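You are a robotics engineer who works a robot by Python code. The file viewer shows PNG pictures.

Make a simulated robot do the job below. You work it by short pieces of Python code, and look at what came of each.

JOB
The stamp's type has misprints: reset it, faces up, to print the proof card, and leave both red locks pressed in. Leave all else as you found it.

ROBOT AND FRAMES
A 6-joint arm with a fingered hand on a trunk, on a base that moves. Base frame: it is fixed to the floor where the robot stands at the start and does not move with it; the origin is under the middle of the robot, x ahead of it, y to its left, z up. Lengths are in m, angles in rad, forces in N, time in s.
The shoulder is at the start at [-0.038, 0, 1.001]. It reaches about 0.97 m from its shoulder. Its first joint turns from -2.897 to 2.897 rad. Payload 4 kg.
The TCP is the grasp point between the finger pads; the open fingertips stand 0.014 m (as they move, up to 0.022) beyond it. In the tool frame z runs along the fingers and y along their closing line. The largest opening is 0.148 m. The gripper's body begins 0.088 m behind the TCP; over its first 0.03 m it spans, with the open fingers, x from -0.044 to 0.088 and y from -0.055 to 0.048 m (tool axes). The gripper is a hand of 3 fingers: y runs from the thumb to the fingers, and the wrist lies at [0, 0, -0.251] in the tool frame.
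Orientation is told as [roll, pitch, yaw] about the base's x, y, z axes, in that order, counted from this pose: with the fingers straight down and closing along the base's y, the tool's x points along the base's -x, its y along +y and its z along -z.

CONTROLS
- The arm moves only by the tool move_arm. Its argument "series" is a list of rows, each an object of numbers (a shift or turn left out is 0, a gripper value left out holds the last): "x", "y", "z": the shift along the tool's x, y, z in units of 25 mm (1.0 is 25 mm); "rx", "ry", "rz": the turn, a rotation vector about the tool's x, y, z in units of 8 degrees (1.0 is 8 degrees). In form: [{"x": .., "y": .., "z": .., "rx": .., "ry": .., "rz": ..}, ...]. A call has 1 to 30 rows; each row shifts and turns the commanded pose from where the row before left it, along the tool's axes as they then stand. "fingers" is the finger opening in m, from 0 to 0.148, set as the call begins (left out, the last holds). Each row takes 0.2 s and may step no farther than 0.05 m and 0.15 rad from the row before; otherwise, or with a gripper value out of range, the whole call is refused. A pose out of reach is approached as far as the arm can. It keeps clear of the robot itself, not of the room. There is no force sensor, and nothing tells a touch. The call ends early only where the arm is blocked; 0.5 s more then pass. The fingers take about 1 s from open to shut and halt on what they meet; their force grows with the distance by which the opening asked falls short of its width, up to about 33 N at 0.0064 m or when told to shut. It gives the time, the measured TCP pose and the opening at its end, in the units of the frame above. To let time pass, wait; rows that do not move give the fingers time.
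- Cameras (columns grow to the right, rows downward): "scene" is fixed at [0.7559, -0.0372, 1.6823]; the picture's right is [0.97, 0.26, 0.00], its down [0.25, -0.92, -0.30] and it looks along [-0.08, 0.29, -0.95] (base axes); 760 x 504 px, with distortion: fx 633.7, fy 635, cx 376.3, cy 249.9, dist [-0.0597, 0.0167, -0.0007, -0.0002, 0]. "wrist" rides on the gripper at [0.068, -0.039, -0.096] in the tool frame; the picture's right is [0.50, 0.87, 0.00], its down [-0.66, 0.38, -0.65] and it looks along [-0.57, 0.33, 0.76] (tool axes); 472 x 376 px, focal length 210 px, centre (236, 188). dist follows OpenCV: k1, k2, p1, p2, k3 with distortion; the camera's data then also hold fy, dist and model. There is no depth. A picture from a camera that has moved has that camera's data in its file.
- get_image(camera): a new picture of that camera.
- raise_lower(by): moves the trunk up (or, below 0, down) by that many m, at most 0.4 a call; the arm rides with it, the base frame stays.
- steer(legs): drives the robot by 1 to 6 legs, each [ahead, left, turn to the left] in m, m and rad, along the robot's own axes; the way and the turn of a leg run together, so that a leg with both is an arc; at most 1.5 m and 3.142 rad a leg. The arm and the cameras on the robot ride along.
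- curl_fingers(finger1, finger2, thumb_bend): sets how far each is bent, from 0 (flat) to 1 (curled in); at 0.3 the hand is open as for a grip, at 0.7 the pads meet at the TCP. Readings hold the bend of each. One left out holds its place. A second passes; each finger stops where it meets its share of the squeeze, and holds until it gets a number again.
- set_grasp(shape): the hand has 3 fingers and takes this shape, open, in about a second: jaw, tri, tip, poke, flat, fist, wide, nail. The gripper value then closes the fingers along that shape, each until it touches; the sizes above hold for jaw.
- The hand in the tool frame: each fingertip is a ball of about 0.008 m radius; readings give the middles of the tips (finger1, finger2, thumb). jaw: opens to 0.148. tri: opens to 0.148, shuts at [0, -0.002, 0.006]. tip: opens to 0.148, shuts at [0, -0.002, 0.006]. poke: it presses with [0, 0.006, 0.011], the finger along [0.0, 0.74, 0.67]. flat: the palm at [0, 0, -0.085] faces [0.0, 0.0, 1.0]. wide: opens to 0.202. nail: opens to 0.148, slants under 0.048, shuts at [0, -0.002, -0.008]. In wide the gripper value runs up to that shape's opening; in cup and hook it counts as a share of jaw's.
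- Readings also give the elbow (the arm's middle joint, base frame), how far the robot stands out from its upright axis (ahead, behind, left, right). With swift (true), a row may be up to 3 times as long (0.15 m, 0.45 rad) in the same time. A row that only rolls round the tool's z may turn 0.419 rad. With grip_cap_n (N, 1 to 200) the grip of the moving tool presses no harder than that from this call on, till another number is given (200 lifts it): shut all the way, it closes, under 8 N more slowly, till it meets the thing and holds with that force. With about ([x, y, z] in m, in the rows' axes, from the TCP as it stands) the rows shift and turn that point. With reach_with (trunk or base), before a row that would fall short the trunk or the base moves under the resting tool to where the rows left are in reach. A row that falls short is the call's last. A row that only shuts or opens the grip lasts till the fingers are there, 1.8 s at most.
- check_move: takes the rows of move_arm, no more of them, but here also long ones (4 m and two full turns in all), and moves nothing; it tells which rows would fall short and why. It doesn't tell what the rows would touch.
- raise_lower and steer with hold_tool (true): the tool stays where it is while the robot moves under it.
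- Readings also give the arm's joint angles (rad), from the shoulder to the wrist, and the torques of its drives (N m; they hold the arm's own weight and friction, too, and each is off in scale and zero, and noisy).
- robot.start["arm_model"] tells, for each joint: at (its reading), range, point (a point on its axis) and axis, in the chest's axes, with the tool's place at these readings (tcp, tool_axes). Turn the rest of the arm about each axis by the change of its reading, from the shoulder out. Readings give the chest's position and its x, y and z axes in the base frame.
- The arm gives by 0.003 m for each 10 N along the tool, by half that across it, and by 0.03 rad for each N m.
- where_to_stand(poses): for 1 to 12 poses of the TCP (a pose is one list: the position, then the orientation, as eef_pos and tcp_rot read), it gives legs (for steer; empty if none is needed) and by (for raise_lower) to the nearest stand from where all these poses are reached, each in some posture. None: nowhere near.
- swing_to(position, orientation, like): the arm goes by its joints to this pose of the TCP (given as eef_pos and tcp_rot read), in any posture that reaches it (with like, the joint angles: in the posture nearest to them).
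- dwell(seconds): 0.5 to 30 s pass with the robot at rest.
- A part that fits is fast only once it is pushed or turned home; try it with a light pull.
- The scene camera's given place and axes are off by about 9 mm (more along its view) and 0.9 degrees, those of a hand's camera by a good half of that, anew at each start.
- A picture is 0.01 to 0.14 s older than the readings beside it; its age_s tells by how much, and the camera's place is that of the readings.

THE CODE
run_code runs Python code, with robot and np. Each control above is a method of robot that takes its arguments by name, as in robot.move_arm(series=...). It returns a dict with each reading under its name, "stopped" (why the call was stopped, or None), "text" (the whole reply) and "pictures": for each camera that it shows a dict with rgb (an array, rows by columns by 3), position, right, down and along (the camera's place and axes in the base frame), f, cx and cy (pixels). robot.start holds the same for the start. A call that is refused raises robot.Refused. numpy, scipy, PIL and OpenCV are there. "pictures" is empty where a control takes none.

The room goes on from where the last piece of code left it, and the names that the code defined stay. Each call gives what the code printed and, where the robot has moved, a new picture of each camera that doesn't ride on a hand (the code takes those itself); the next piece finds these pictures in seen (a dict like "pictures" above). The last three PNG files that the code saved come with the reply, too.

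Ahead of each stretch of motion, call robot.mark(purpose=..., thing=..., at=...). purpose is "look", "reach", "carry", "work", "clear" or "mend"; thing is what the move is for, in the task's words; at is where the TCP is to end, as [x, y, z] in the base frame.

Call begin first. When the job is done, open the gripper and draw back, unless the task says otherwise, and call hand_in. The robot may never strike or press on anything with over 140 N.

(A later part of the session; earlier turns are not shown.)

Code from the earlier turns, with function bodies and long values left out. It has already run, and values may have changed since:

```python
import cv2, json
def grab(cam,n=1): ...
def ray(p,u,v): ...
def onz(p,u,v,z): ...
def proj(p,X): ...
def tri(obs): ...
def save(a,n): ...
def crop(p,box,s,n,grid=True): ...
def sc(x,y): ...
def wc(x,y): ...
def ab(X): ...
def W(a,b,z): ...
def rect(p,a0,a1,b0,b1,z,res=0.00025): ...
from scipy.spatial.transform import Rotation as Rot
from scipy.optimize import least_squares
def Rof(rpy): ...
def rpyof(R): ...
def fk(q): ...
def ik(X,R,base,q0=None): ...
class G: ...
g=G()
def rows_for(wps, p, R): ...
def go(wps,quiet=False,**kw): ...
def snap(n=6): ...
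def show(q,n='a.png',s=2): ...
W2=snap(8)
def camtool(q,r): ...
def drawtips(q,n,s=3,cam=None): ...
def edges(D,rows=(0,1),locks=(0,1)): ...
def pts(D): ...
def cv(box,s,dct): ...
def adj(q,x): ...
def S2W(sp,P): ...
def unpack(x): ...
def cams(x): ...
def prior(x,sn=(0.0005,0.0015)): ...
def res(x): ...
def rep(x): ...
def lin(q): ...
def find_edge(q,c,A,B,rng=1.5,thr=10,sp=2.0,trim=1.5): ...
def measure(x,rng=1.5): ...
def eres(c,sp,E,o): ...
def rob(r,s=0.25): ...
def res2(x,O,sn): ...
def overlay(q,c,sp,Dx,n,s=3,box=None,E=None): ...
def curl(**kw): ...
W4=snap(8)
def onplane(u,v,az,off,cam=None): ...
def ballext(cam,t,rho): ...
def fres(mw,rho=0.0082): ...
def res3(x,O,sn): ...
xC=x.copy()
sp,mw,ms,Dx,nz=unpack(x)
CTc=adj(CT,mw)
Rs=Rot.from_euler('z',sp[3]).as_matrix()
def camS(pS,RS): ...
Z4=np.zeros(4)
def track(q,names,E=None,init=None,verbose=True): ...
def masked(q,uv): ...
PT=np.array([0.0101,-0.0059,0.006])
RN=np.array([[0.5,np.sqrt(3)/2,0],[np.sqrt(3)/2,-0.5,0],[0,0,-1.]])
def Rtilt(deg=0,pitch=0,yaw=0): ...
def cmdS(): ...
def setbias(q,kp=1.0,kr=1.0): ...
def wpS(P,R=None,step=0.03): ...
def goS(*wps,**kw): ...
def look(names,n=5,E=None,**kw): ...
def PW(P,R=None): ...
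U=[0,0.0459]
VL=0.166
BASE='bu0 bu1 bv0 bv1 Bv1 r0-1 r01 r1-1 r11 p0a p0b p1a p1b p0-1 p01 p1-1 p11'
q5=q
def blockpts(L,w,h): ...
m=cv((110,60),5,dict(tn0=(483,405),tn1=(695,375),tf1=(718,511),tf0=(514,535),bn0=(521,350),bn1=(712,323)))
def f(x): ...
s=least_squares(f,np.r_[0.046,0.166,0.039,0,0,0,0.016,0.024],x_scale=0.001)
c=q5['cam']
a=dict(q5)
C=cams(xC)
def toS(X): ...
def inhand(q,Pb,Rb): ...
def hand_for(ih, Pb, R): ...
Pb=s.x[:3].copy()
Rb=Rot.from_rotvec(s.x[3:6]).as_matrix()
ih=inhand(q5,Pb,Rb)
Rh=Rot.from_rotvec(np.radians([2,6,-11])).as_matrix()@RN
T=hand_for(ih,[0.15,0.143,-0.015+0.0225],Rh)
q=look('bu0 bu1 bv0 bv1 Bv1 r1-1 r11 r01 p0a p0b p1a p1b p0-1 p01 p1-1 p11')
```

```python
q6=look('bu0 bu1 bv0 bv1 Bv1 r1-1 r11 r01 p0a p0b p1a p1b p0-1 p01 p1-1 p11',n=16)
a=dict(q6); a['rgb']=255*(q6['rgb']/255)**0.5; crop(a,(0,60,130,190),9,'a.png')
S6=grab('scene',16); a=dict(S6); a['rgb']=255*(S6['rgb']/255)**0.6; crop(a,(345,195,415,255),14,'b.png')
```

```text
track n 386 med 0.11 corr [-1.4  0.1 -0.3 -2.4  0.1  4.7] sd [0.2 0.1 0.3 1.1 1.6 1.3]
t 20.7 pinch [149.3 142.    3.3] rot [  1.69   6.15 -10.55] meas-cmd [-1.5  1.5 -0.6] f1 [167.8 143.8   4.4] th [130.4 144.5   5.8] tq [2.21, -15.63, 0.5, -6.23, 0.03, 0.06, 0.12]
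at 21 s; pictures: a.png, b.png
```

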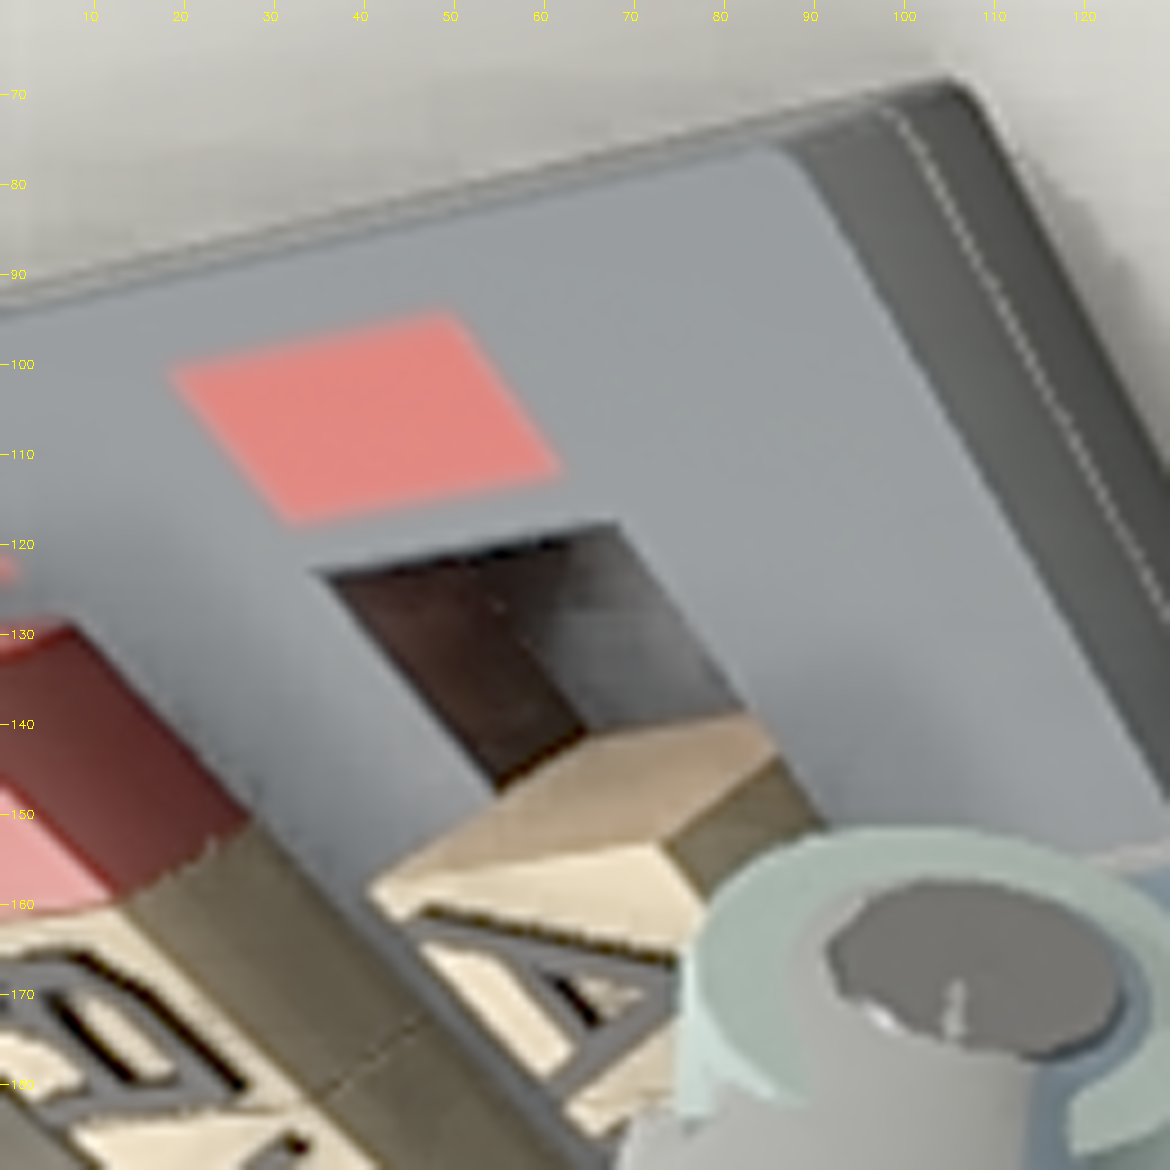

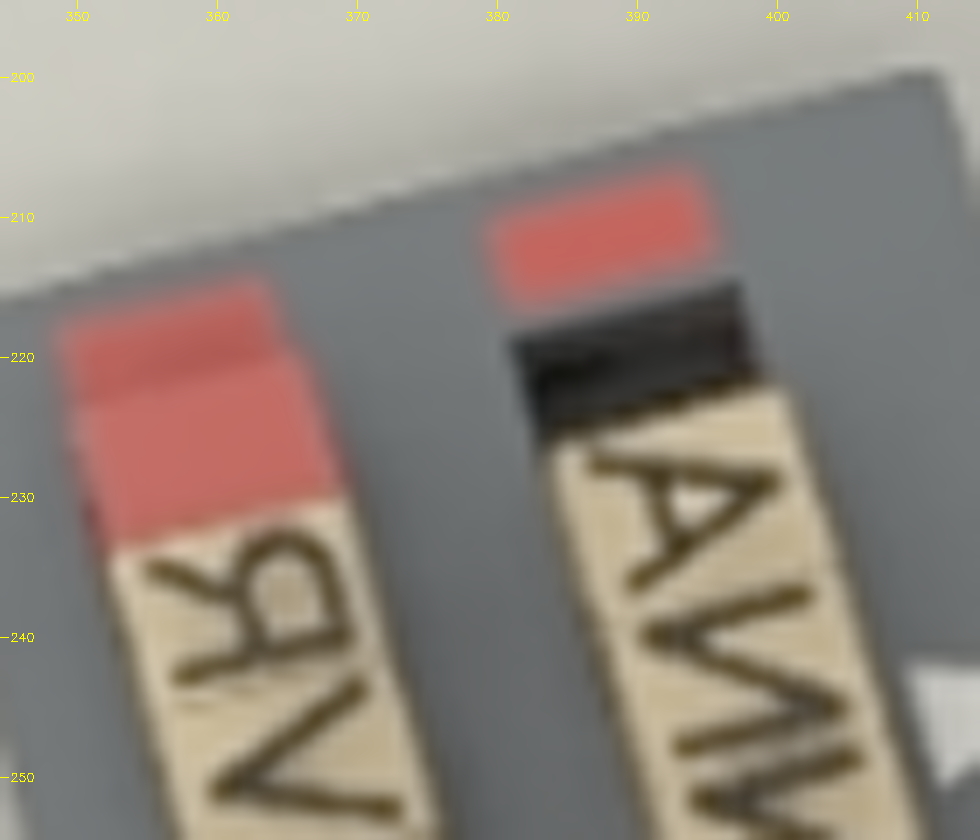

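```python
c=q6['cam']
def onu(c,u,v,uu):
    o,d=ray(c,u,v); return o+d*(uu-o[0])/d[0]
print(np.round(onu(c,65,141,0.0339)*1000,1),np.round(onu(c,54.7,147.3,0.0339)*1000,1),np.round(onu(c,40.3,157.8,0.0339)*1000,1),np.round(onu(c,110,91.5,0.0848)*1000,1),np.round(onu(c,120,91,0.0848)*1000,1))
for p_ in [(34.3,122.3),(68.2,117),(82,138.3),(54.7,147.3)]: print(np.round(onz(c,*p_,0)*1000,1))
OPEN=dict(finger1=0.606,thumb_bend=0.604)
robot.mark(purpose='clear',thing='red lock of the upper row',at=PW(T+[0,0,0.035],Rh))
r=curl(**OPEN)
q=look('bu0 bu1 bv0 bv1 Bv1 r1-1 r11 r01 p0a p0b p1a p1b p0-1 p01 p1-1 p11'); q7=q
crop(q,(150,80,320,210),7,'a.png')
```

```text
[ 33.9 157.4  -9.1] [ 33.9 157.6  -0.1] [ 33.9 157.2  11.9] [ 84.8 181.4  -9.8] [ 84.8 179.2 -18.4]
[ 34.  174.6  -0. ]
[ 58.5 174.3   0. ]
[ 57.8 160.9   0. ]
[ 34.  157.7  -0. ]
t 21.6 bend [0.6, 0.04, 0.59] tips [[0.0237, 0.0136, 0.0052], [-0.0956, 0.0553, -0.0121], [0.0001, -0.0272, 0.0052]] abz [ 0.8456 -0.1417  0.8267] None
track n 385 med 0.11 corr [-1.2  0.2 -0.2 -1.9 -0.4  4.8] sd [0.2 0.1 0.3 1.1 1.6 1.3]
t 21.6 pinch [149.5 141.5   3.3] rot [  1.72   6.12 -10.55] meas-cmd [-1.2  1.  -0.6] f1 [173.1 139.2   1.5] th [127.  147.7   6.7] tq [1.87, -16.34, 0.19, -6.09, -0.01, -0.09, 0.12]
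at 22 s; pictures: scene, a.png
```

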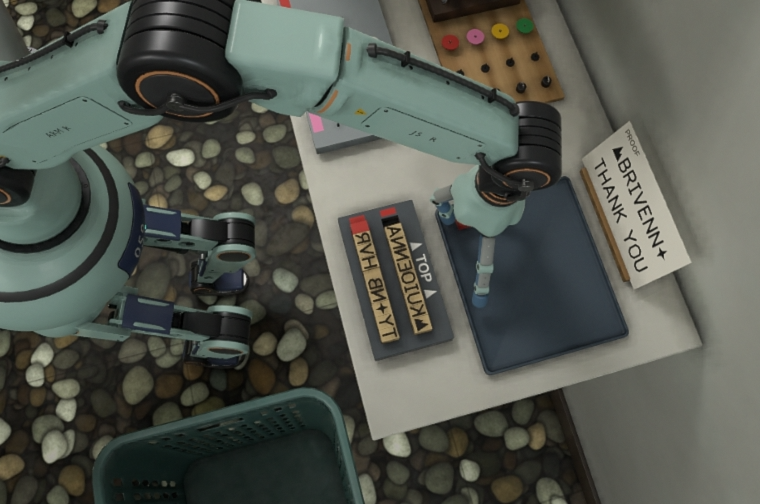

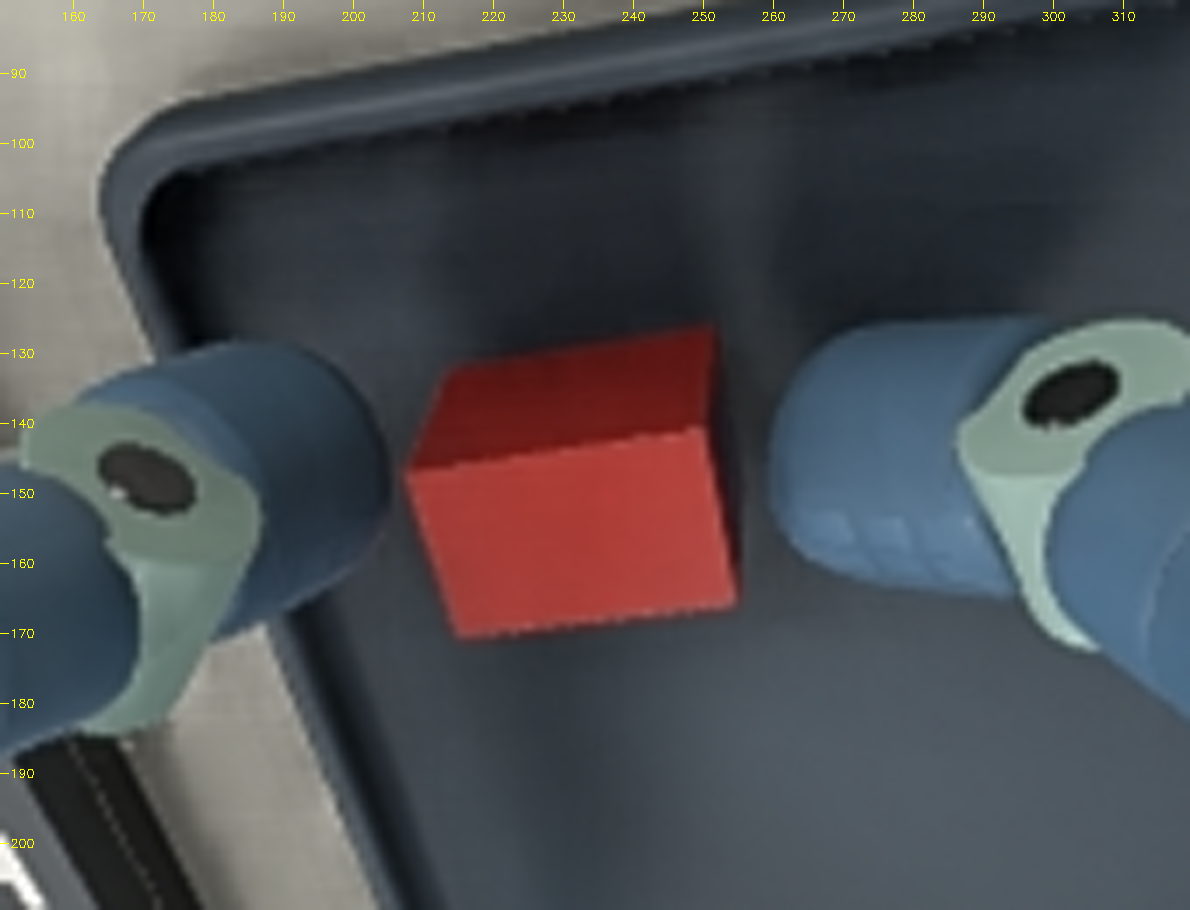

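```python
BE=[('tn0','tn1'),('tn1','tf1'),('tf0','tf1'),('tn0','tf0'),('bn0','bn1'),('tn0','bn0'),('tn1','bn1')]
def blockE(dim,Pb,Rb,which=BE):
    P=blockpts(*dim); return [(a+b,Rb@np.array(P[a])+Pb,Rb@np.array(P[b])+Pb) for a,b in which]
def fitblock(q,dim,Pb,Rb,m=None,upright=False,freeh=False,which=BE,rngs=((3,0.8),(1.8,0.4),(1.0,0.25)),sig=(0.003,0.15),thr=7,verbose=True,usemask=True):
    c=q['cam']; x=np.zeros(7)
    mk=lambda x:((dim[0],dim[1],dim[2]+x[6]),Pb+x[:3],Rot.from_rotvec(x[3:6]).as_matrix()@Rb)
    pr=lambda x:np.r_[x[:3]/sig[0],x[3:5]/(0.0005 if upright else sig[1]),x[5]/sig[1],x[6]/(0.003 if freeh else 0.00005)]
    if m:
        def f(x):
            d,P,R=mk(x); B=blockpts(*d); return np.r_[(proj(c,np.array([B[k] for k in m])@R.T+P)-np.array(list(m.values()))).ravel()/0.4,pr(x)]
        x=least_squares(f,x,x_scale=0.001).x; rngs=rngs[-2:]
    for rng,sc_ in rngs:
        o=[]
        for j,(nm,A,B) in enumerate(blockE(*mk(x),which)):
            f=[k for k in find_edge(q,c,A,B,rng=rng,thr=thr,sp=1.0,trim=1.2) if not(usemask and masked2(q,k[1]))]; wgt=1/np.sqrt(max(1,len(f)/6))
            o+=[(j,t,*uv,*nr,wgt) for t,uv,nr in f]
        o=np.array(o)
        s=least_squares(lambda x:np.r_[rob(eres(c,Z4,blockE(*mk(x),which),o),sc_)*o[:,6],pr(x)],x,x_scale=0.001); x=s.x
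    d,P,R=mk(x); sd=np.sqrt(np.diag(np.linalg.inv(s.jac.T@s.jac)))
    foot=P+R@[0,0,-d[2]]
    if verbose: print('block top',np.round(P*1000,1),'foot',np.round(foot*1000,1),'rot',np.round(np.degrees(Rot.from_matrix(R).as_rotvec()),1),'h',round(d[2]*1000,1),'n',np.bincount(o[:,0].astype(int),minlength=len(which)),'med',round(float(np.median(abs(eres(c,Z4,blockE(d,P,R,which),o)))),2),'sd',np.round(sd[:3]*1000,1),np.round(np.degrees(sd[3:6]),1))
    q['blk']=(d,P,R); return P,R
def masked2(q,uv):
    if 'mask2' not in q:
        a=q['rgb']; R_,G_,B_=a[...,0],a[...,1],a[...,2]
        m=((B_-R_>0.28*B_)&(B_>45))
        m=cv2.morphologyEx(m.astype(np.uint8),cv2.MORPH_OPEN,np.ones((3,3),np.uint8))
        yy,xx=np.mgrid[:m.shape[0],:m.shape[1]]; near=np.zeros_like(m,bool)
        for t in (0,2):
            u=proj(CTc,q['r']['fingertips'][t])[0]; near|=(xx-u[0])**2+(yy-u[1])**2<19**2
        q['mask2']=cv2.dilate((m&near).astype(np.uint8),np.ones((3,3),np.uint8))>0
    return q['mask2'][int(round(uv[1])),int(round(uv[0]))]
def showblk(q,n='a.png',box=(170,90,300,210),s=8,extra=[],gam=0.75):
    a=dict(q); a['rgb']=255*(q['rgb']/255)**gam
    im=np.clip(cv2.resize(a['rgb'],None,fx=s,fy=s,interpolation=cv2.INTER_CUBIC),0,255).astype(np.uint8).copy()
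    for nm,A,B in (blockE(*q['blk']) if 'blk' in q else [])+extra:
        for t in np.linspace(0,1,7):
            uv=((proj(q['cam'],A+t*(B-A))[0]+.5)*s*16-8).astype(np.int32); cv2.circle(im,tuple(map(int,uv)),20,(0,255,255),-1,cv2.LINE_AA,4)
    im=im[box[1]*s:box[3]*s,box[0]*s:box[2]*s].copy()
    for u in range((box[0]//10+1)*10,box[2],10):
        x=int((u-box[0]+.5)*s); cv2.line(im,(x,0),(x,8),(255,255,0),1); cv2.putText(im,str(u),(x-12,20),0,0.4,(255,255,0),1)
    for v in range((box[1]//10+1)*10,box[3],10):
        y=int((v-box[1]+.5)*s); cv2.line(im,(0,y),(8,y),(255,255,0),1); cv2.putText(im,str(v),(10,y+4),0,0.4,(255,255,0),1)
    save(im,n)
LOCK=(0.024,0.016,0.022)
m=cv((150,80),7,dict(tn0=(408,471),tn1=(703,428),tf1=(738,604),tf0=(455,640),bn0=(447,367),bn1=(714,326)))
PL1,RL1=fitblock(q7,LOCK,np.array([0.149,0.14,0.006]),np.eye(3),m=m,upright=True,freeh=True,sig=(0.01,0.3),usemask=False); showblk(q7,'b.png')
fitblock(q5,LOCK,Pb,Rb); showblk(q5,'c.png')
robot.mark(purpose='reach',thing='red lock of the lower row',at=PW([0,VL,0.0097]))
goS((T+[0,0,0.016],Rh,0.008),([0.125,0.148,0.034],Rot.from_rotvec(np.radians([1,4,-8])).as_matrix()@RN,0.03),([0.02,VL-0.002,0.038],None,0.035),([0.002,VL,0.032],None,0.02),([0,VL,0.024],None,0.01),grip_cap_n=10)
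q=look(BASE+' l0a l0b l0-1 l01 l0f'); q8=q
crop(q,(110,60,360,230),5,'a.png')
```

```text
block top [149.6 140.8   7.7] foot [149.6 140.8 -11.1] rot [-0.  -0.   1.6] h 18.7 n [41 23 38 22 37 14 13] med 0.1 sd [0.1 0.2 0.3] [0.  0.  0.3]
block top [ 45.1 168.   39.5] foot [ 48.2 163.9  18.1] rot [-11.5  -7.2  10.9] h 22.0 n [32 25 39 15 36 12  9] med 0.16 sd [0.1 0.2 0.4] [0.3 0.5 0.4]
track n 718 med 0.16 corr [ 0.7 -0.4 -0.  -0.7  0.8  0.8] sd [0.1 0.1 0.1 0.9 1.6 0.6]
t 23.8 pinch [ -0.8 166.7  23.5] rot [-0.12  0.02  0.1 ] meas-cmd [-1.1  1.2  0.2] f1 [ 22.  168.6  23.4] th [-24.  168.9  23.3] tq [1.5, -10.7, 0.3, -5.19, -0.06, -0.1, 0.21]
at 24 s; pictures: scene, b.png, c.png, a.png
```

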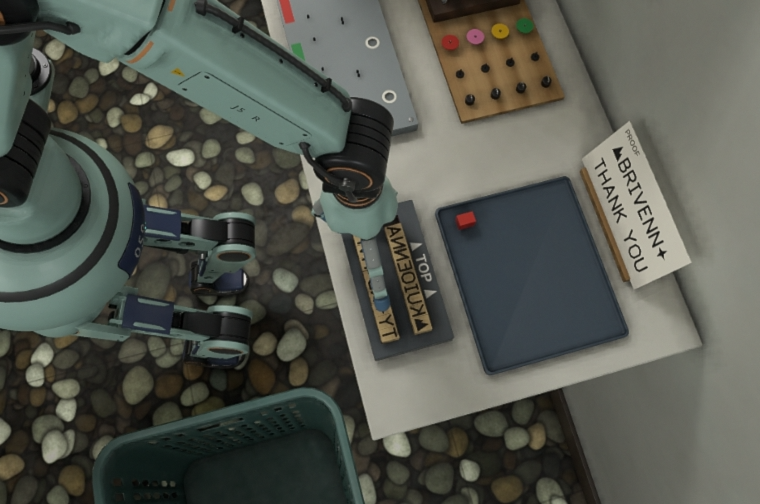

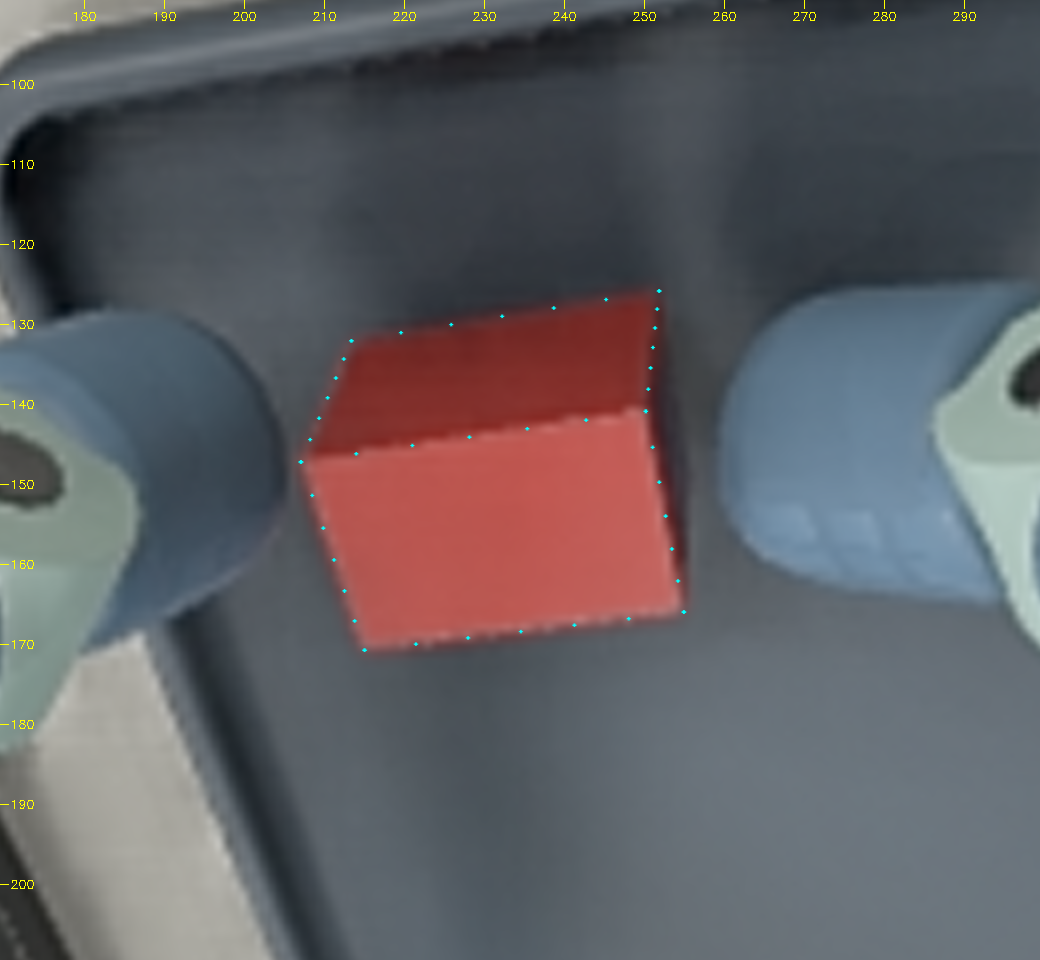

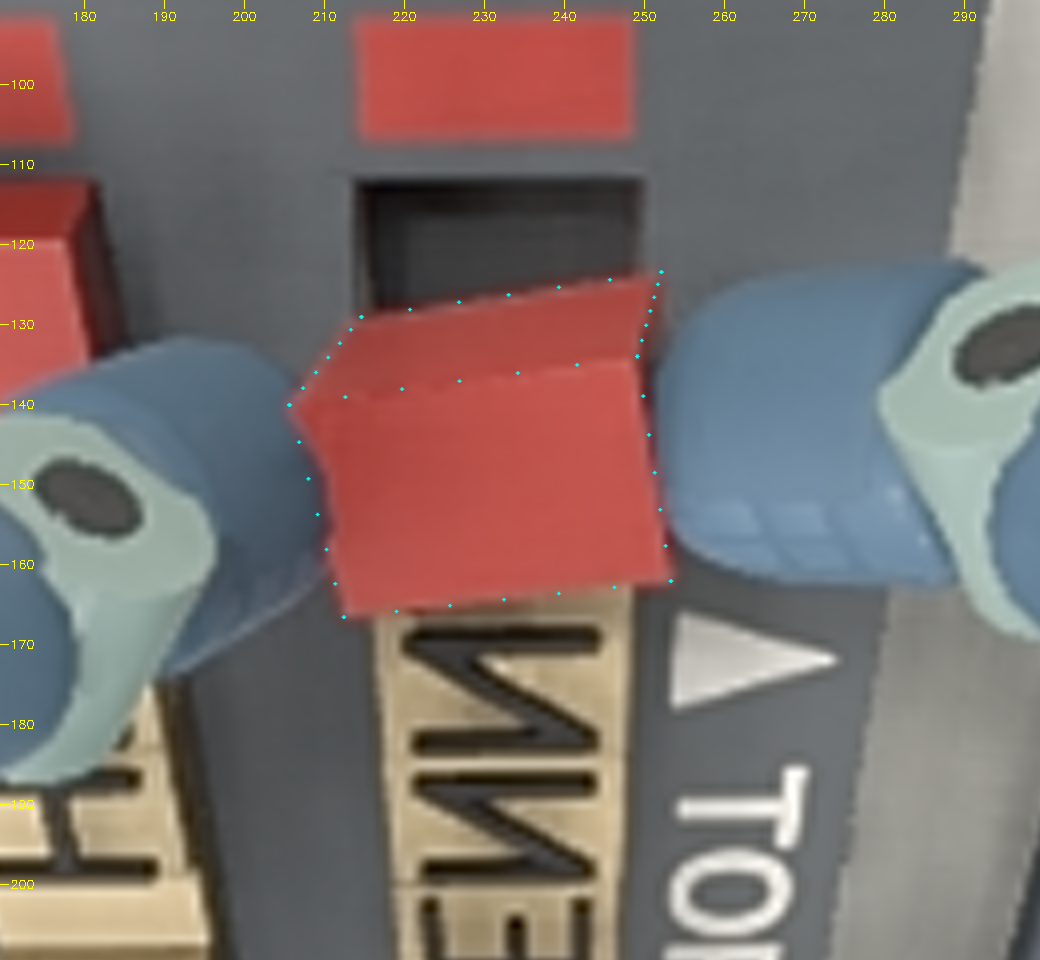

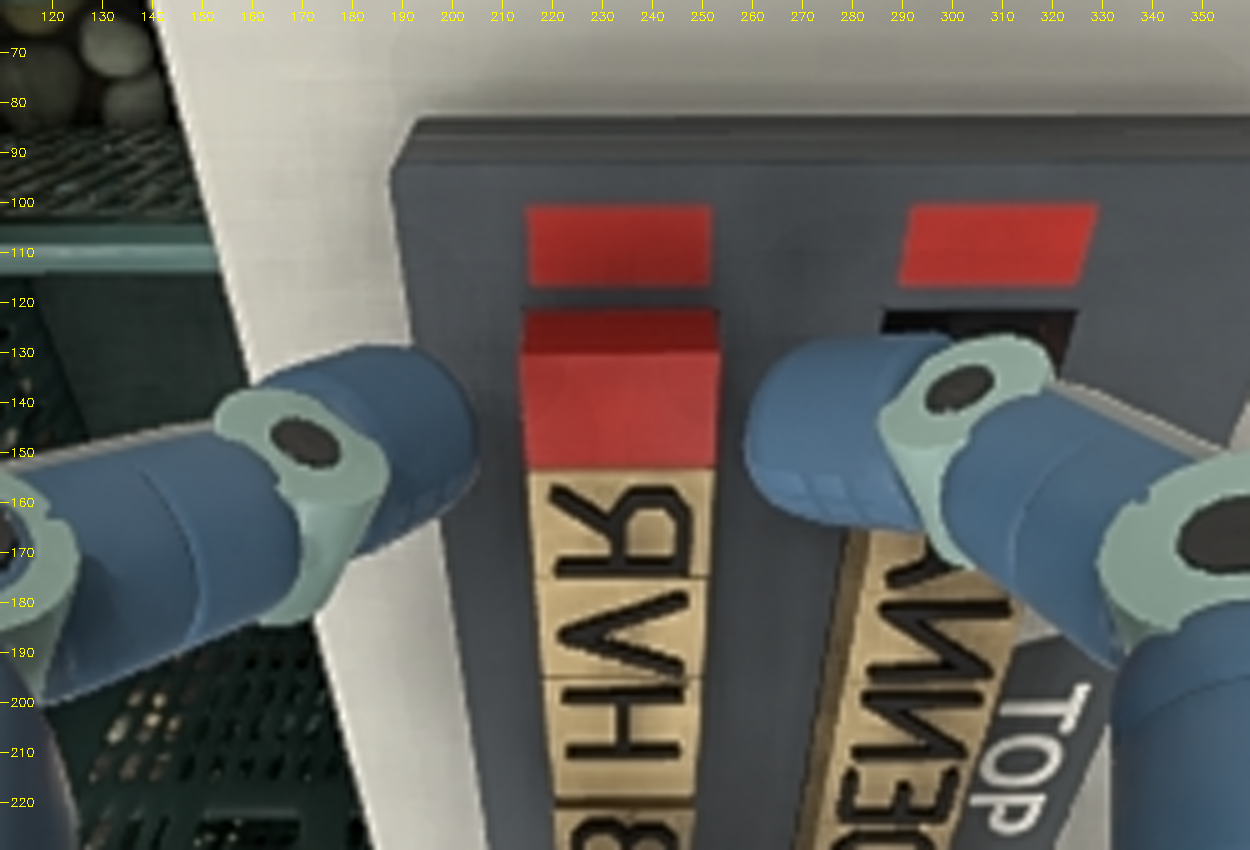

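```python
setbias(q)
goS(([0,VL+0.0003,0.0092],None,0.006))
qa=look(BASE+' l0a l0b l0-1 l01 l0f')
robot.mark(purpose='work',thing='red lock of the lower row',at=PW([0,VL,0.04]))
r=curl(finger1=0.635,thumb_bend=0.625)
q=look(BASE); q9=q
LOCK=(0.02413,0.0162,0.0187)
fitblock(q,LOCK,np.array([0,VL,0.0117]),np.eye(3),which=BE[:4]); showblk(q,'a.png')
```

```text
track n 748 med 0.16 corr [ 0.2  1.6 -0.1 -0.6  0.2  0.7] sd [0.  0.  0.1 0.8 1.4 0.5]
t 24.7 pinch [ -0.4 165.7   9.4] rot [-0.08  0.04  0.1 ] meas-cmd [-1.4  0.6  0.4] f1 [ 22.5 167.5   9.3] th [-23.6 167.8   9.2] tq [1.74, -11.09, 0.32, -5.06, 0.07, -0.17, 0.16]
t 25.9 bend [0.63, 0.04, 0.62] tips [[0.0183, 0.0117, 0.0059], [-0.0956, 0.0553, -0.0121], [-0.0004, -0.0234, 0.006]] abz [ 0.6964 -0.1173  0.8332] None
track n 648 med 0.15 corr [ 0.2  0.8 -0.2 -0.7  0.4  0.7] sd [0.  0.  0.1 0.8 1.6 0.5]
t 25.9 pinch [  0.2 166.3   9.4] rot [-0.09  0.05  0.1 ] meas-cmd [-0.9  1.1  0.4] f1 [ 19.5 164.6   9.5] th [-20.2 165.9   9.4] tq [2.12, -10.6, 0.18, -5.02, -0.28, -0.13, 0.18]
block top [ -0.1 165.   10.4] foot [  0.1 163.9  -8.2] rot [-3.4 -0.8  0.2] h 18.7 n [41 16 38 23] med 0.02 sd [0.1 0.3 0.4] [0.7 1.2 0.6]
at 26 s; pictures: scene, a.png
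```

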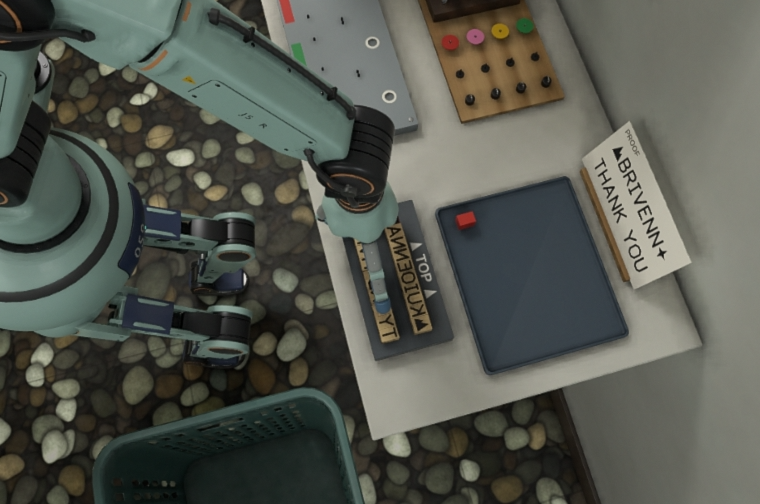

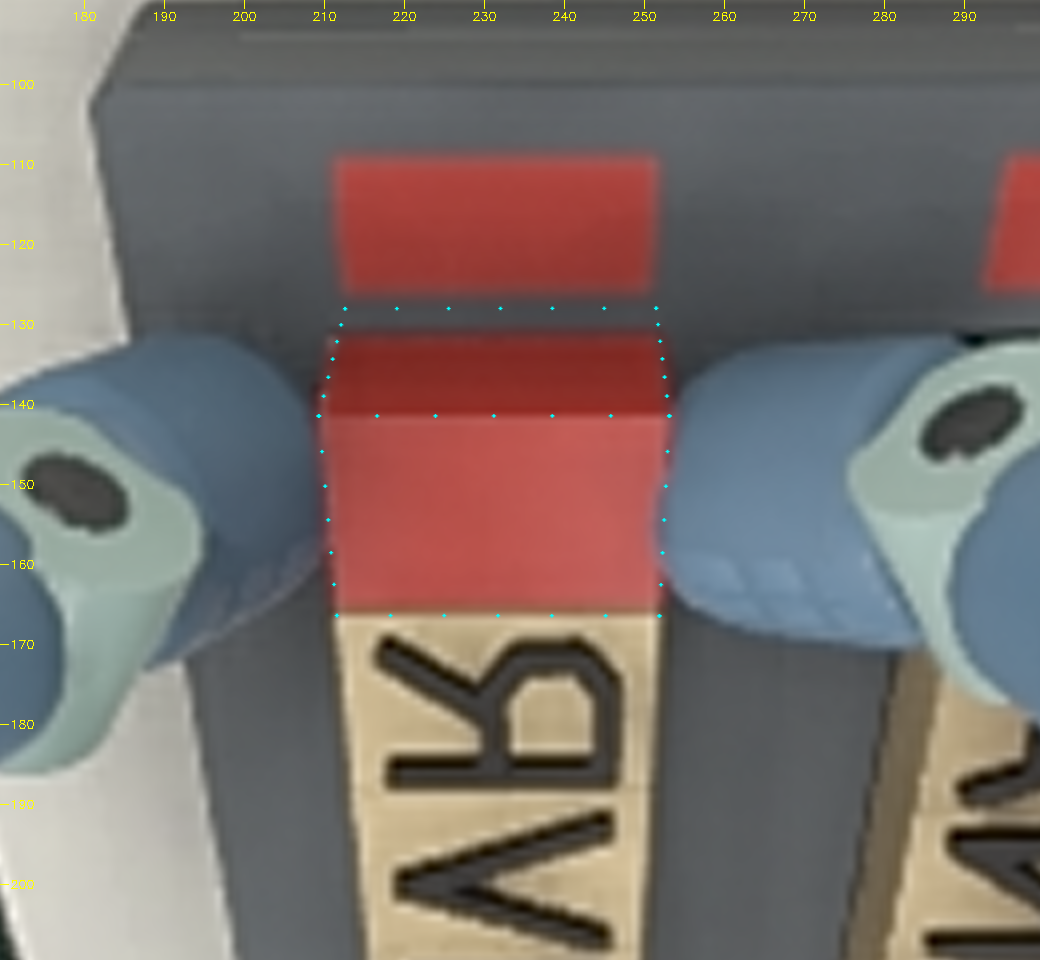

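```python
goS(([0,VL+0.0003,0.0127],None,0.0018))
print(g.r['fingertips'],g.r['bend'])
q=look(BASE); q10=q
fitblock(q,LOCK,np.array([0,VL,0.013]),np.eye(3),which=BE[:4]); showblk(q,'a.png')
```

```text
[[0.0185, 0.0117, 0.0057], [-0.0956, 0.0553, -0.0121], [0.0002, -0.0219, 0.0079]] [0.62, 0.04, 0.63]
track n 660 med 0.16 corr [ 0.2  1.1 -1.3 -1.4 -0.3  0.5] sd [0.  0.  0.1 0.8 1.6 0.5]
t 27.5 pinch [ -0.6 165.6  12.1] rot [-0.13  0.01  0.09] meas-cmd [-1.6  0.5 -0.4] f1 [ 18.9 164.1  12.4] th [-19.4 165.   10.2] tq [1.94, -11.45, 0.33, -5.07, -0.03, -0.18, 0.18]
block top [ -0.1 165.   10. ] foot [  0.  163.9  -8.6] rot [-3.5 -0.3  0.1] h 18.7 n [41 23 37 23] med 0.11 sd [0.1 0.3 0.5] [0.9 1.5 0.7]
at 28 s; pictures: scene, a.png
```

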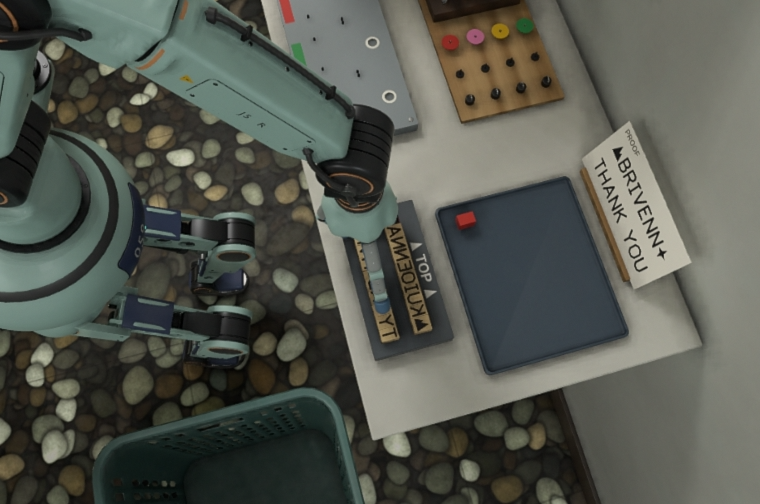

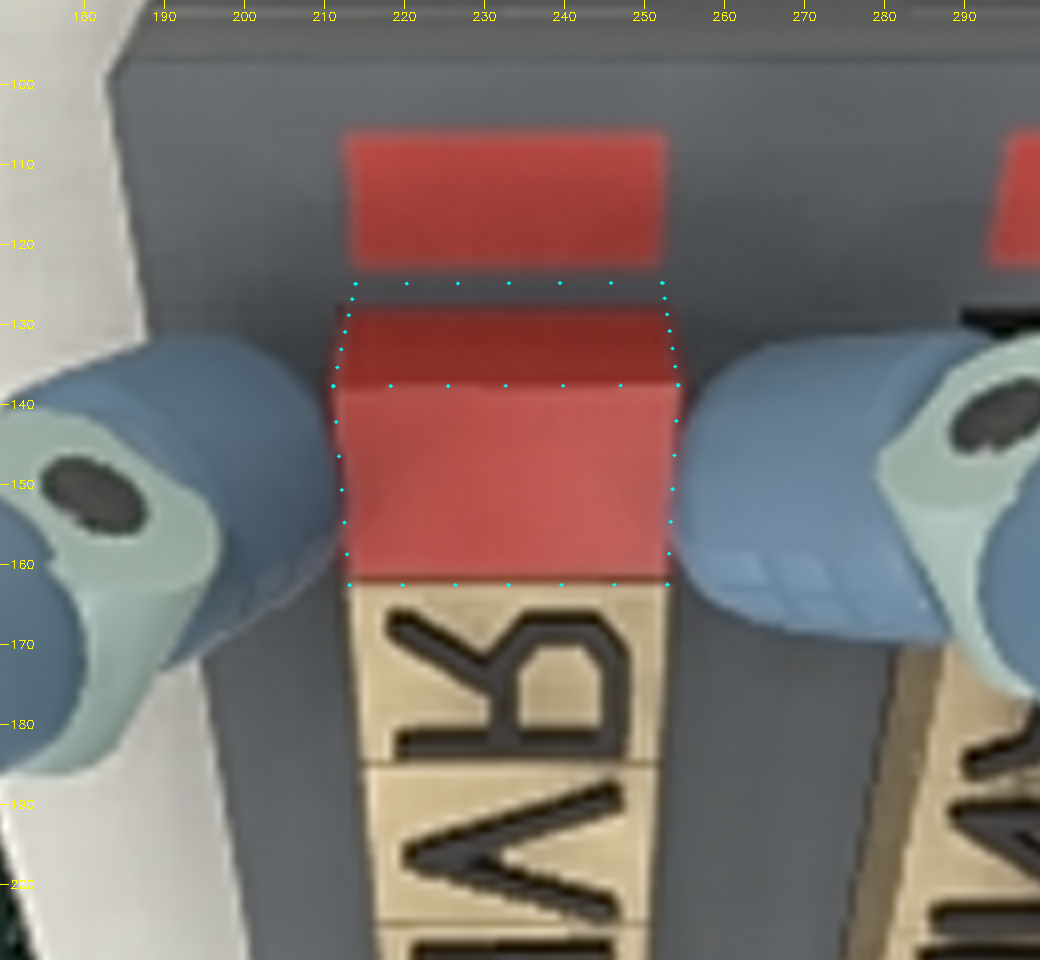

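```python
robot.mark(purpose='mend',thing='red lock of the lower row',at=PW([0,VL,0.009]))
goS(([0.0003,VL+0.0003,0.0085],None,0.0022),grip_cap_n=16)
r=curl(finger1=0.648,thumb_bend=0.642)
q=look(BASE); q11=q
fitblock(q,LOCK,np.array([0,VL,0.0117]),np.eye(3),which=BE[:4]); showblk(q,'a.png')
```

```text
t 29.6 bend [0.63, 0.04, 0.62] tips [[0.0179, 0.0101, 0.0073], [-0.0956, 0.0553, -0.0121], [-0.0003, -0.021, 0.0042]] abz [ 0.6974 -0.1179  0.8333] None
track n 636 med 0.16 corr [-0.2  0.9  0.3 -0.2 -0.4  2.2] sd [0.  0.  0.1 0.8 1.6 0.5]
t 29.6 pinch [  0.8 165.8  10. ] rot [-0.04 -0.07  0.06] meas-cmd [-0.6  0.7  1.7] f1 [ 18.5 164.6   8.8] th [-17.5 164.3  11.8] tq [2.35, -9.77, 0.11, -3.99, -0.28, 0.25, 0.17]
block top [  1.1 164.7  11.1] foot [  0.4 164.2  -7.6] rot [-1.4  2.2  1. ] h 18.7 n [41  5 38  9] med 0.15 sd [0.1 0.3 0.4] [0.8 1.3 0.5]
at 30 s; pictures: scene, a.png
```

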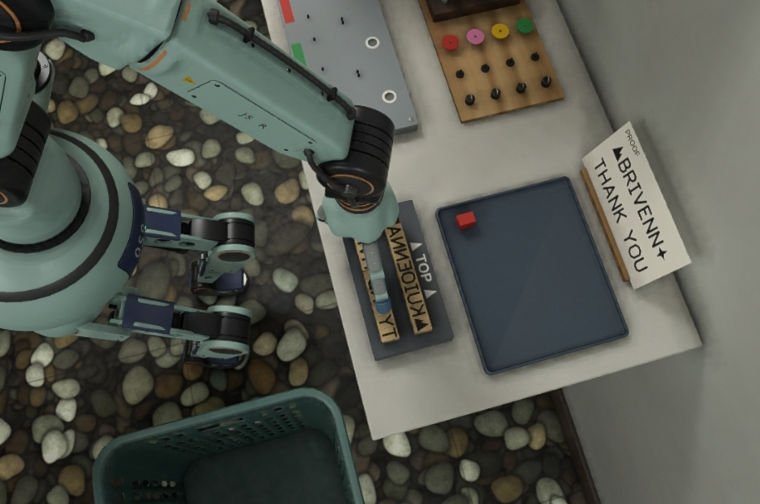

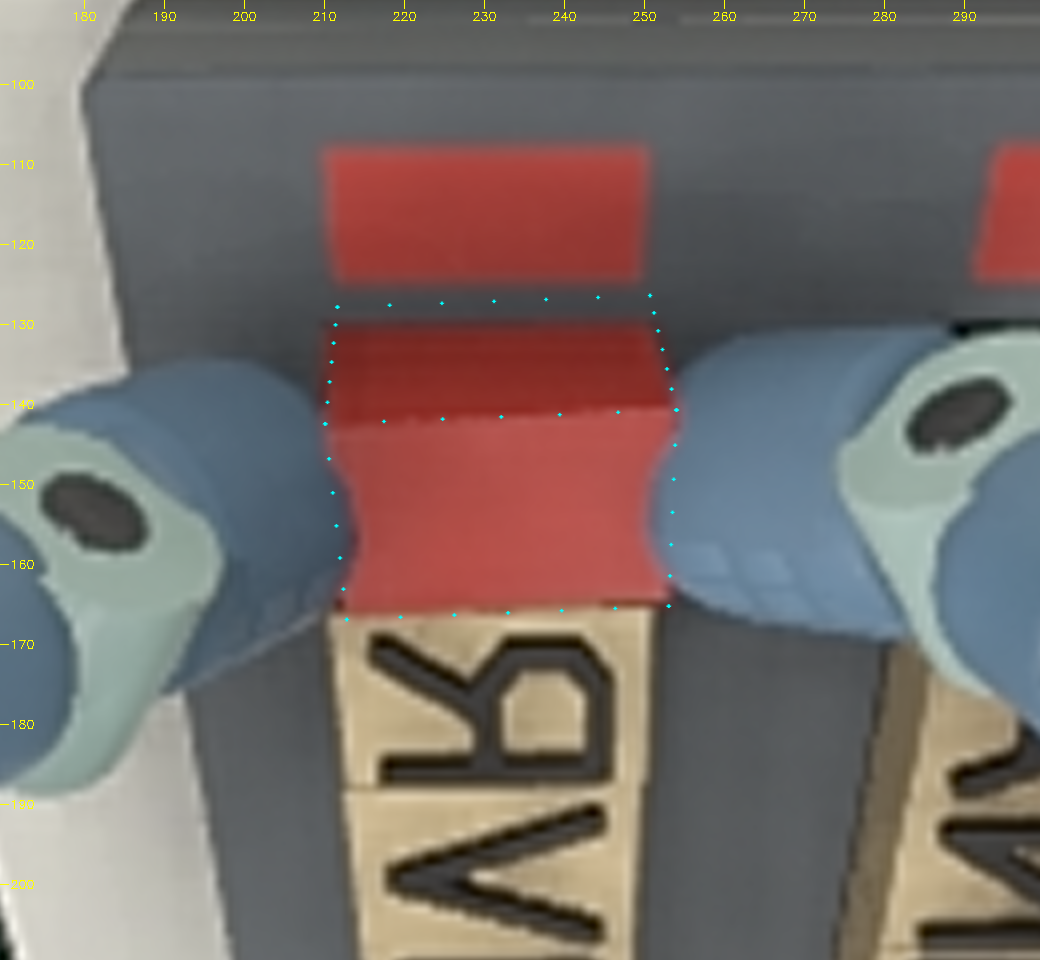

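```python
robot.mark(purpose='work',thing='red lock of the lower row',at=PW([0,VL,0.04]))
goS(([0.0003,VL+0.0003,0.016],None,0.0026))
print(g.r['fingertips'],g.r['bend'])
q=look(BASE); q12=q
fitblock(q,LOCK,np.array([0,VL,0.015]),np.eye(3),which=BE[:4]); showblk(q,'a.png')
```

```text
[[0.0179, 0.0092, 0.0055], [-0.0956, 0.0553, -0.0121], [-0.0005, -0.0211, 0.0046]] [0.63, 0.04, 0.62]
track n 630 med 0.13 corr [-0.  -1.2 -0.4 -0.4  0.9  2. ] sd [0.  0.  0.1 0.8 1.6 0.5]
t 30.5 pinch [  0.2 165.6  14.8] rot [-0.16 -0.07  0.06] meas-cmd [-1.2  0.5 -1. ] f1 [ 17.1 164.8  15.3] th [-18.3 164.   16.2] tq [2.19, -11.03, -0.12, -4.78, -0.23, 0.7, 0.17]
block top [  0.2 164.   14.9] foot [ -0.2 163.6  -3.8] rot [-1.3  1.3  0.2] h 18.7 n [40  6 35  8] med 0.14 sd [0.1 0.3 0.5] [0.9 1.3 0.6]
at 31 s; pictures: scene, a.png
```

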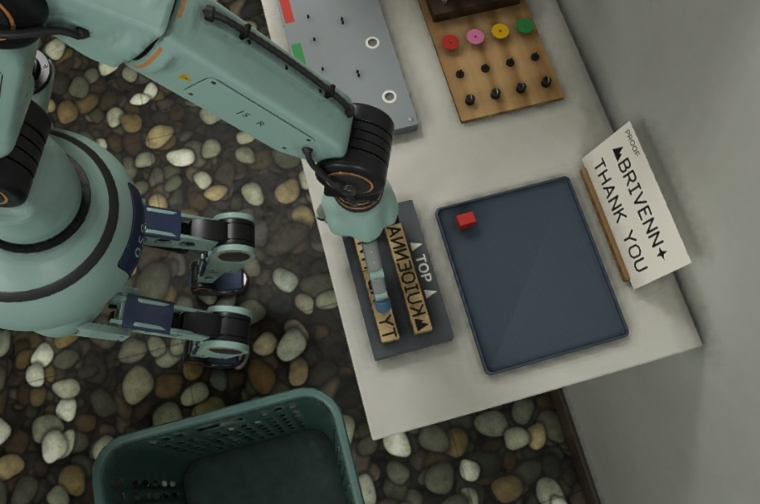

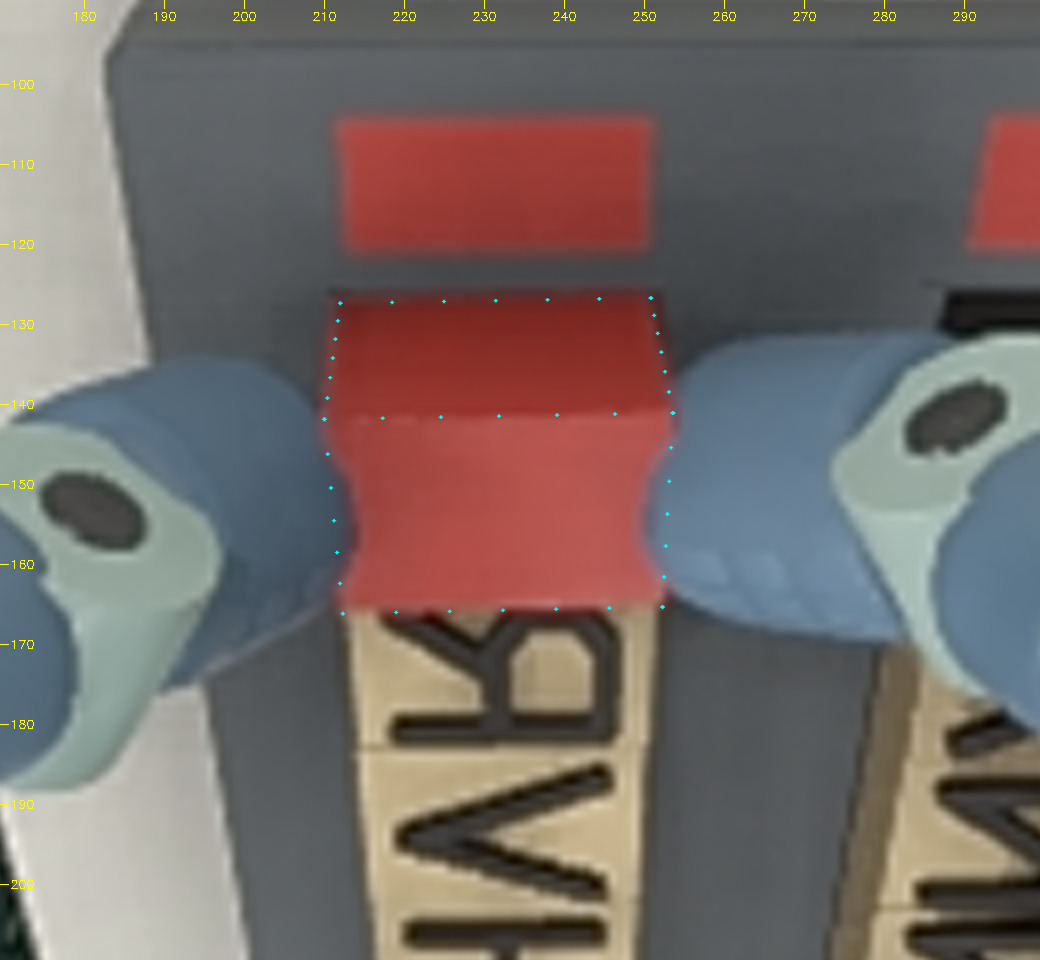

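```python
goS(([0.0006,VL+0.0008,0.024],None,0.004),([0.0006,VL+0.001,0.042],None,0.009))
print(g.r['fingertips'],g.r['bend'])
q=look(BASE); q13=q
fitblock(q,LOCK,q['P']+[0,-0.001,0.0005],np.eye(3)); showblk(q,'a.png')
```

```text
[[0.0179, 0.0092, 0.0055], [-0.0956, 0.0553, -0.0121], [-0.0005, -0.0211, 0.0046]] [0.63, 0.04, 0.62]
track n 586 med 0.15 corr [-0.1  0.3 -0.6 -2.4 -0.1  0.8] sd [0.1 0.1 0.2 1.1 2.1 0.6]
t 32.1 pinch [  0.2 166.5  42.1] rot [-0.19  0.02  0.1 ] meas-cmd [-1.5  0.7  0.2] f1 [ 17.2 165.7  42.6] th [-18.3 164.9  43.5] tq [2.07, -10.73, -0.12, -5.35, 0.01, -0.11, 0.11]
block top [  0.1 165.6  43.5] foot [ -1.4 165.5  24.8] rot [-0.2  4.6  0.1] h 18.7 n [27  4 35  9 37 13 13] med 0.13 sd [0.1 0.2 0.3] [0.4 0.5 0.4]
at 32 s; pictures: scene, a.png
```

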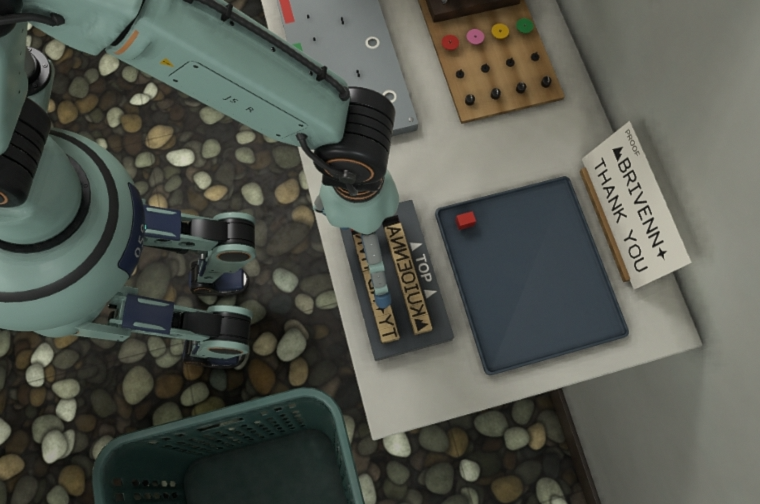

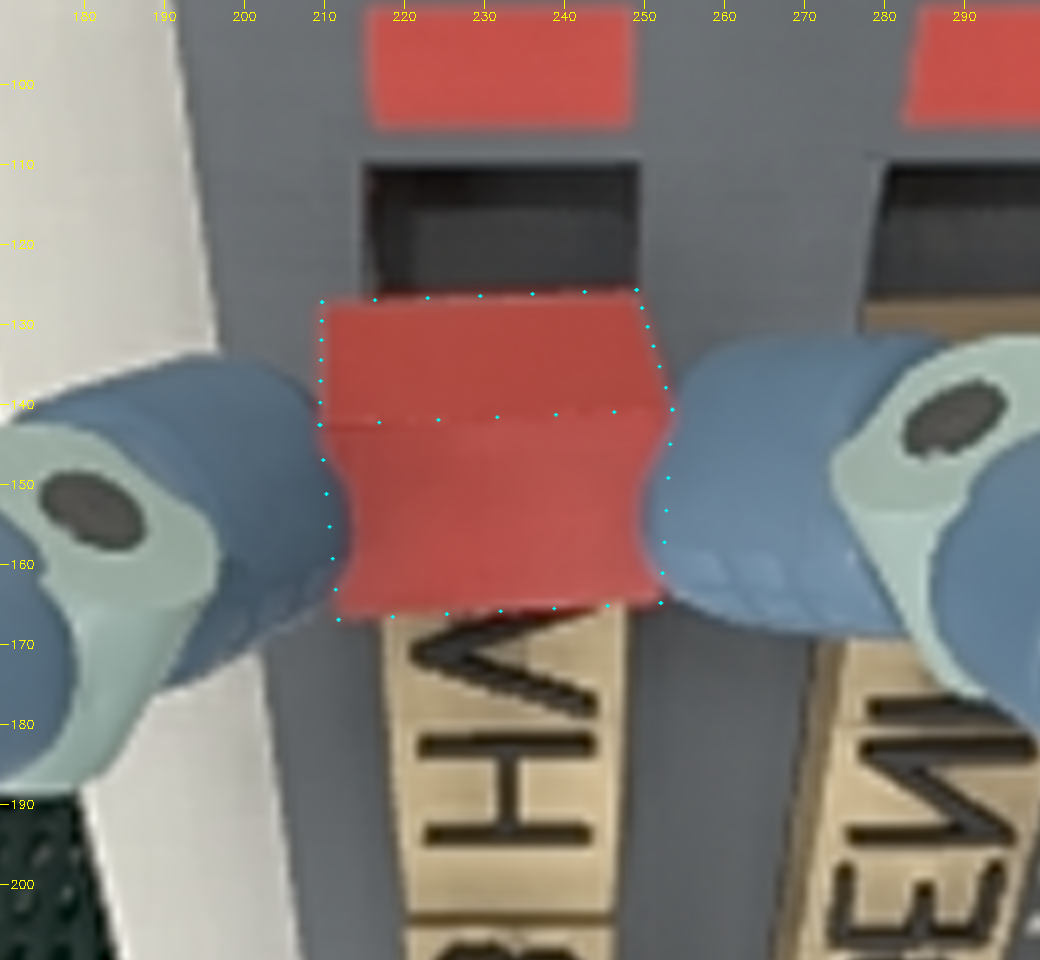

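```python
ih=inhand(q13,*q13['blk'][1:])
Rh=Rot.from_rotvec(np.radians([0,-4,0])).as_matrix()@RN
T=hand_for(ih,[0.15,0.100,0.0082],Rh); print(T)
setbias(q13,0.5,0.5); g.bp=np.array([-0.0014,0.001,-0.0002])
robot.mark(purpose='carry',thing='red lock of the lower row',at=PW(T,Rh))
goS(([0.12,0.110,0.041],Rh,0.034),(T+[-0.008,0.002,0.022],Rh,0.025),(T+[0,0,0.009],Rh,0.016),(T,Rh,0.0045))
TR='bu0 bu1 bv0 bv1 r1-1 r11 r01 p0a p0b p1a p1b p0-1 p01 p1-1 p11'
q=look(TR); q14=q
fitblock(q,LOCK,q['pS']+q['RS']@ih[0],q['RS']@ih[1])
robot.mark(purpose='clear',thing='red lock of the lower row',at=PW(T+[0,0,0.03],Rh))
r=curl(finger1=0.608,thumb_bend=0.608)
q=look(TR); q15=q
PL0,RL0=fitblock(q,LOCK,q14['blk'][1],np.eye(3),upright=True); showblk(q,'a.png',box=(170,20,300,210),s=6)
overlay(q,q['cam'],Z4,Dx,'b.png',2)
```

```text
[0.15014921 0.10089894 0.00682411]
track n 253 med 0.07 corr [-0.7  0.9 -1.1  0.9  2.7  2.8] sd [0.2 0.8 0.4 2.4 2.4 1.9]
t 34.3 pinch [149.8  99.9   6.4] rot [-0.04 -3.69  0.16] meas-cmd [-1.8  0.  -0.6] f1 [166.7  99.2   8. ] th [131.2  98.3   6.6] tq [1.83, -15.0, 0.21, -6.23, 0.0, -0.16, 0.21]
block top [149.6  98.8   7.4] foot [149.4  98.6 -11.3] rot [-0.5  0.8  0. ] h 18.7 n [41  6 38  9 37 13 13] med 0.1 sd [0.1 0.2 0.3] [0.3 0.4 0.4]
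t 35.2 bend [0.59, 0.04, 0.6] tips [[0.024, 0.0135, 0.006], [-0.0956, 0.0553, -0.0121], [-0.0005, -0.0264, 0.0054]] abz [ 0.8465 -0.184   0.8311] None
track n 245 med 0.09 corr [-0.7  1.5 -0.9 -0.   4.7  1.7] sd [0.2 0.8 0.4 2.4 2.4 1.9]
t 35.2 pinch [149.9 100.4   6.7] rot [-0.16 -3.8   0.21] meas-cmd [-1.7  0.5 -0.3] f1 [173.5 102.9   8.3] th [126.8 101.4   5.8] tq [2.19, -15.46, 0.12, -6.06, 0.04, -0.28, 0.13]
block top [149.7 100.7   6.3] foot [149.7 100.7 -12.4] rot [-0.  -0.   0.1] h 18.7 n [42 22 38 22 37 13 13] med 0.09 sd [0.  0.1 0.3] [0.  0.  0.3]
at 35 s; pictures: scene, a.png, b.png
```

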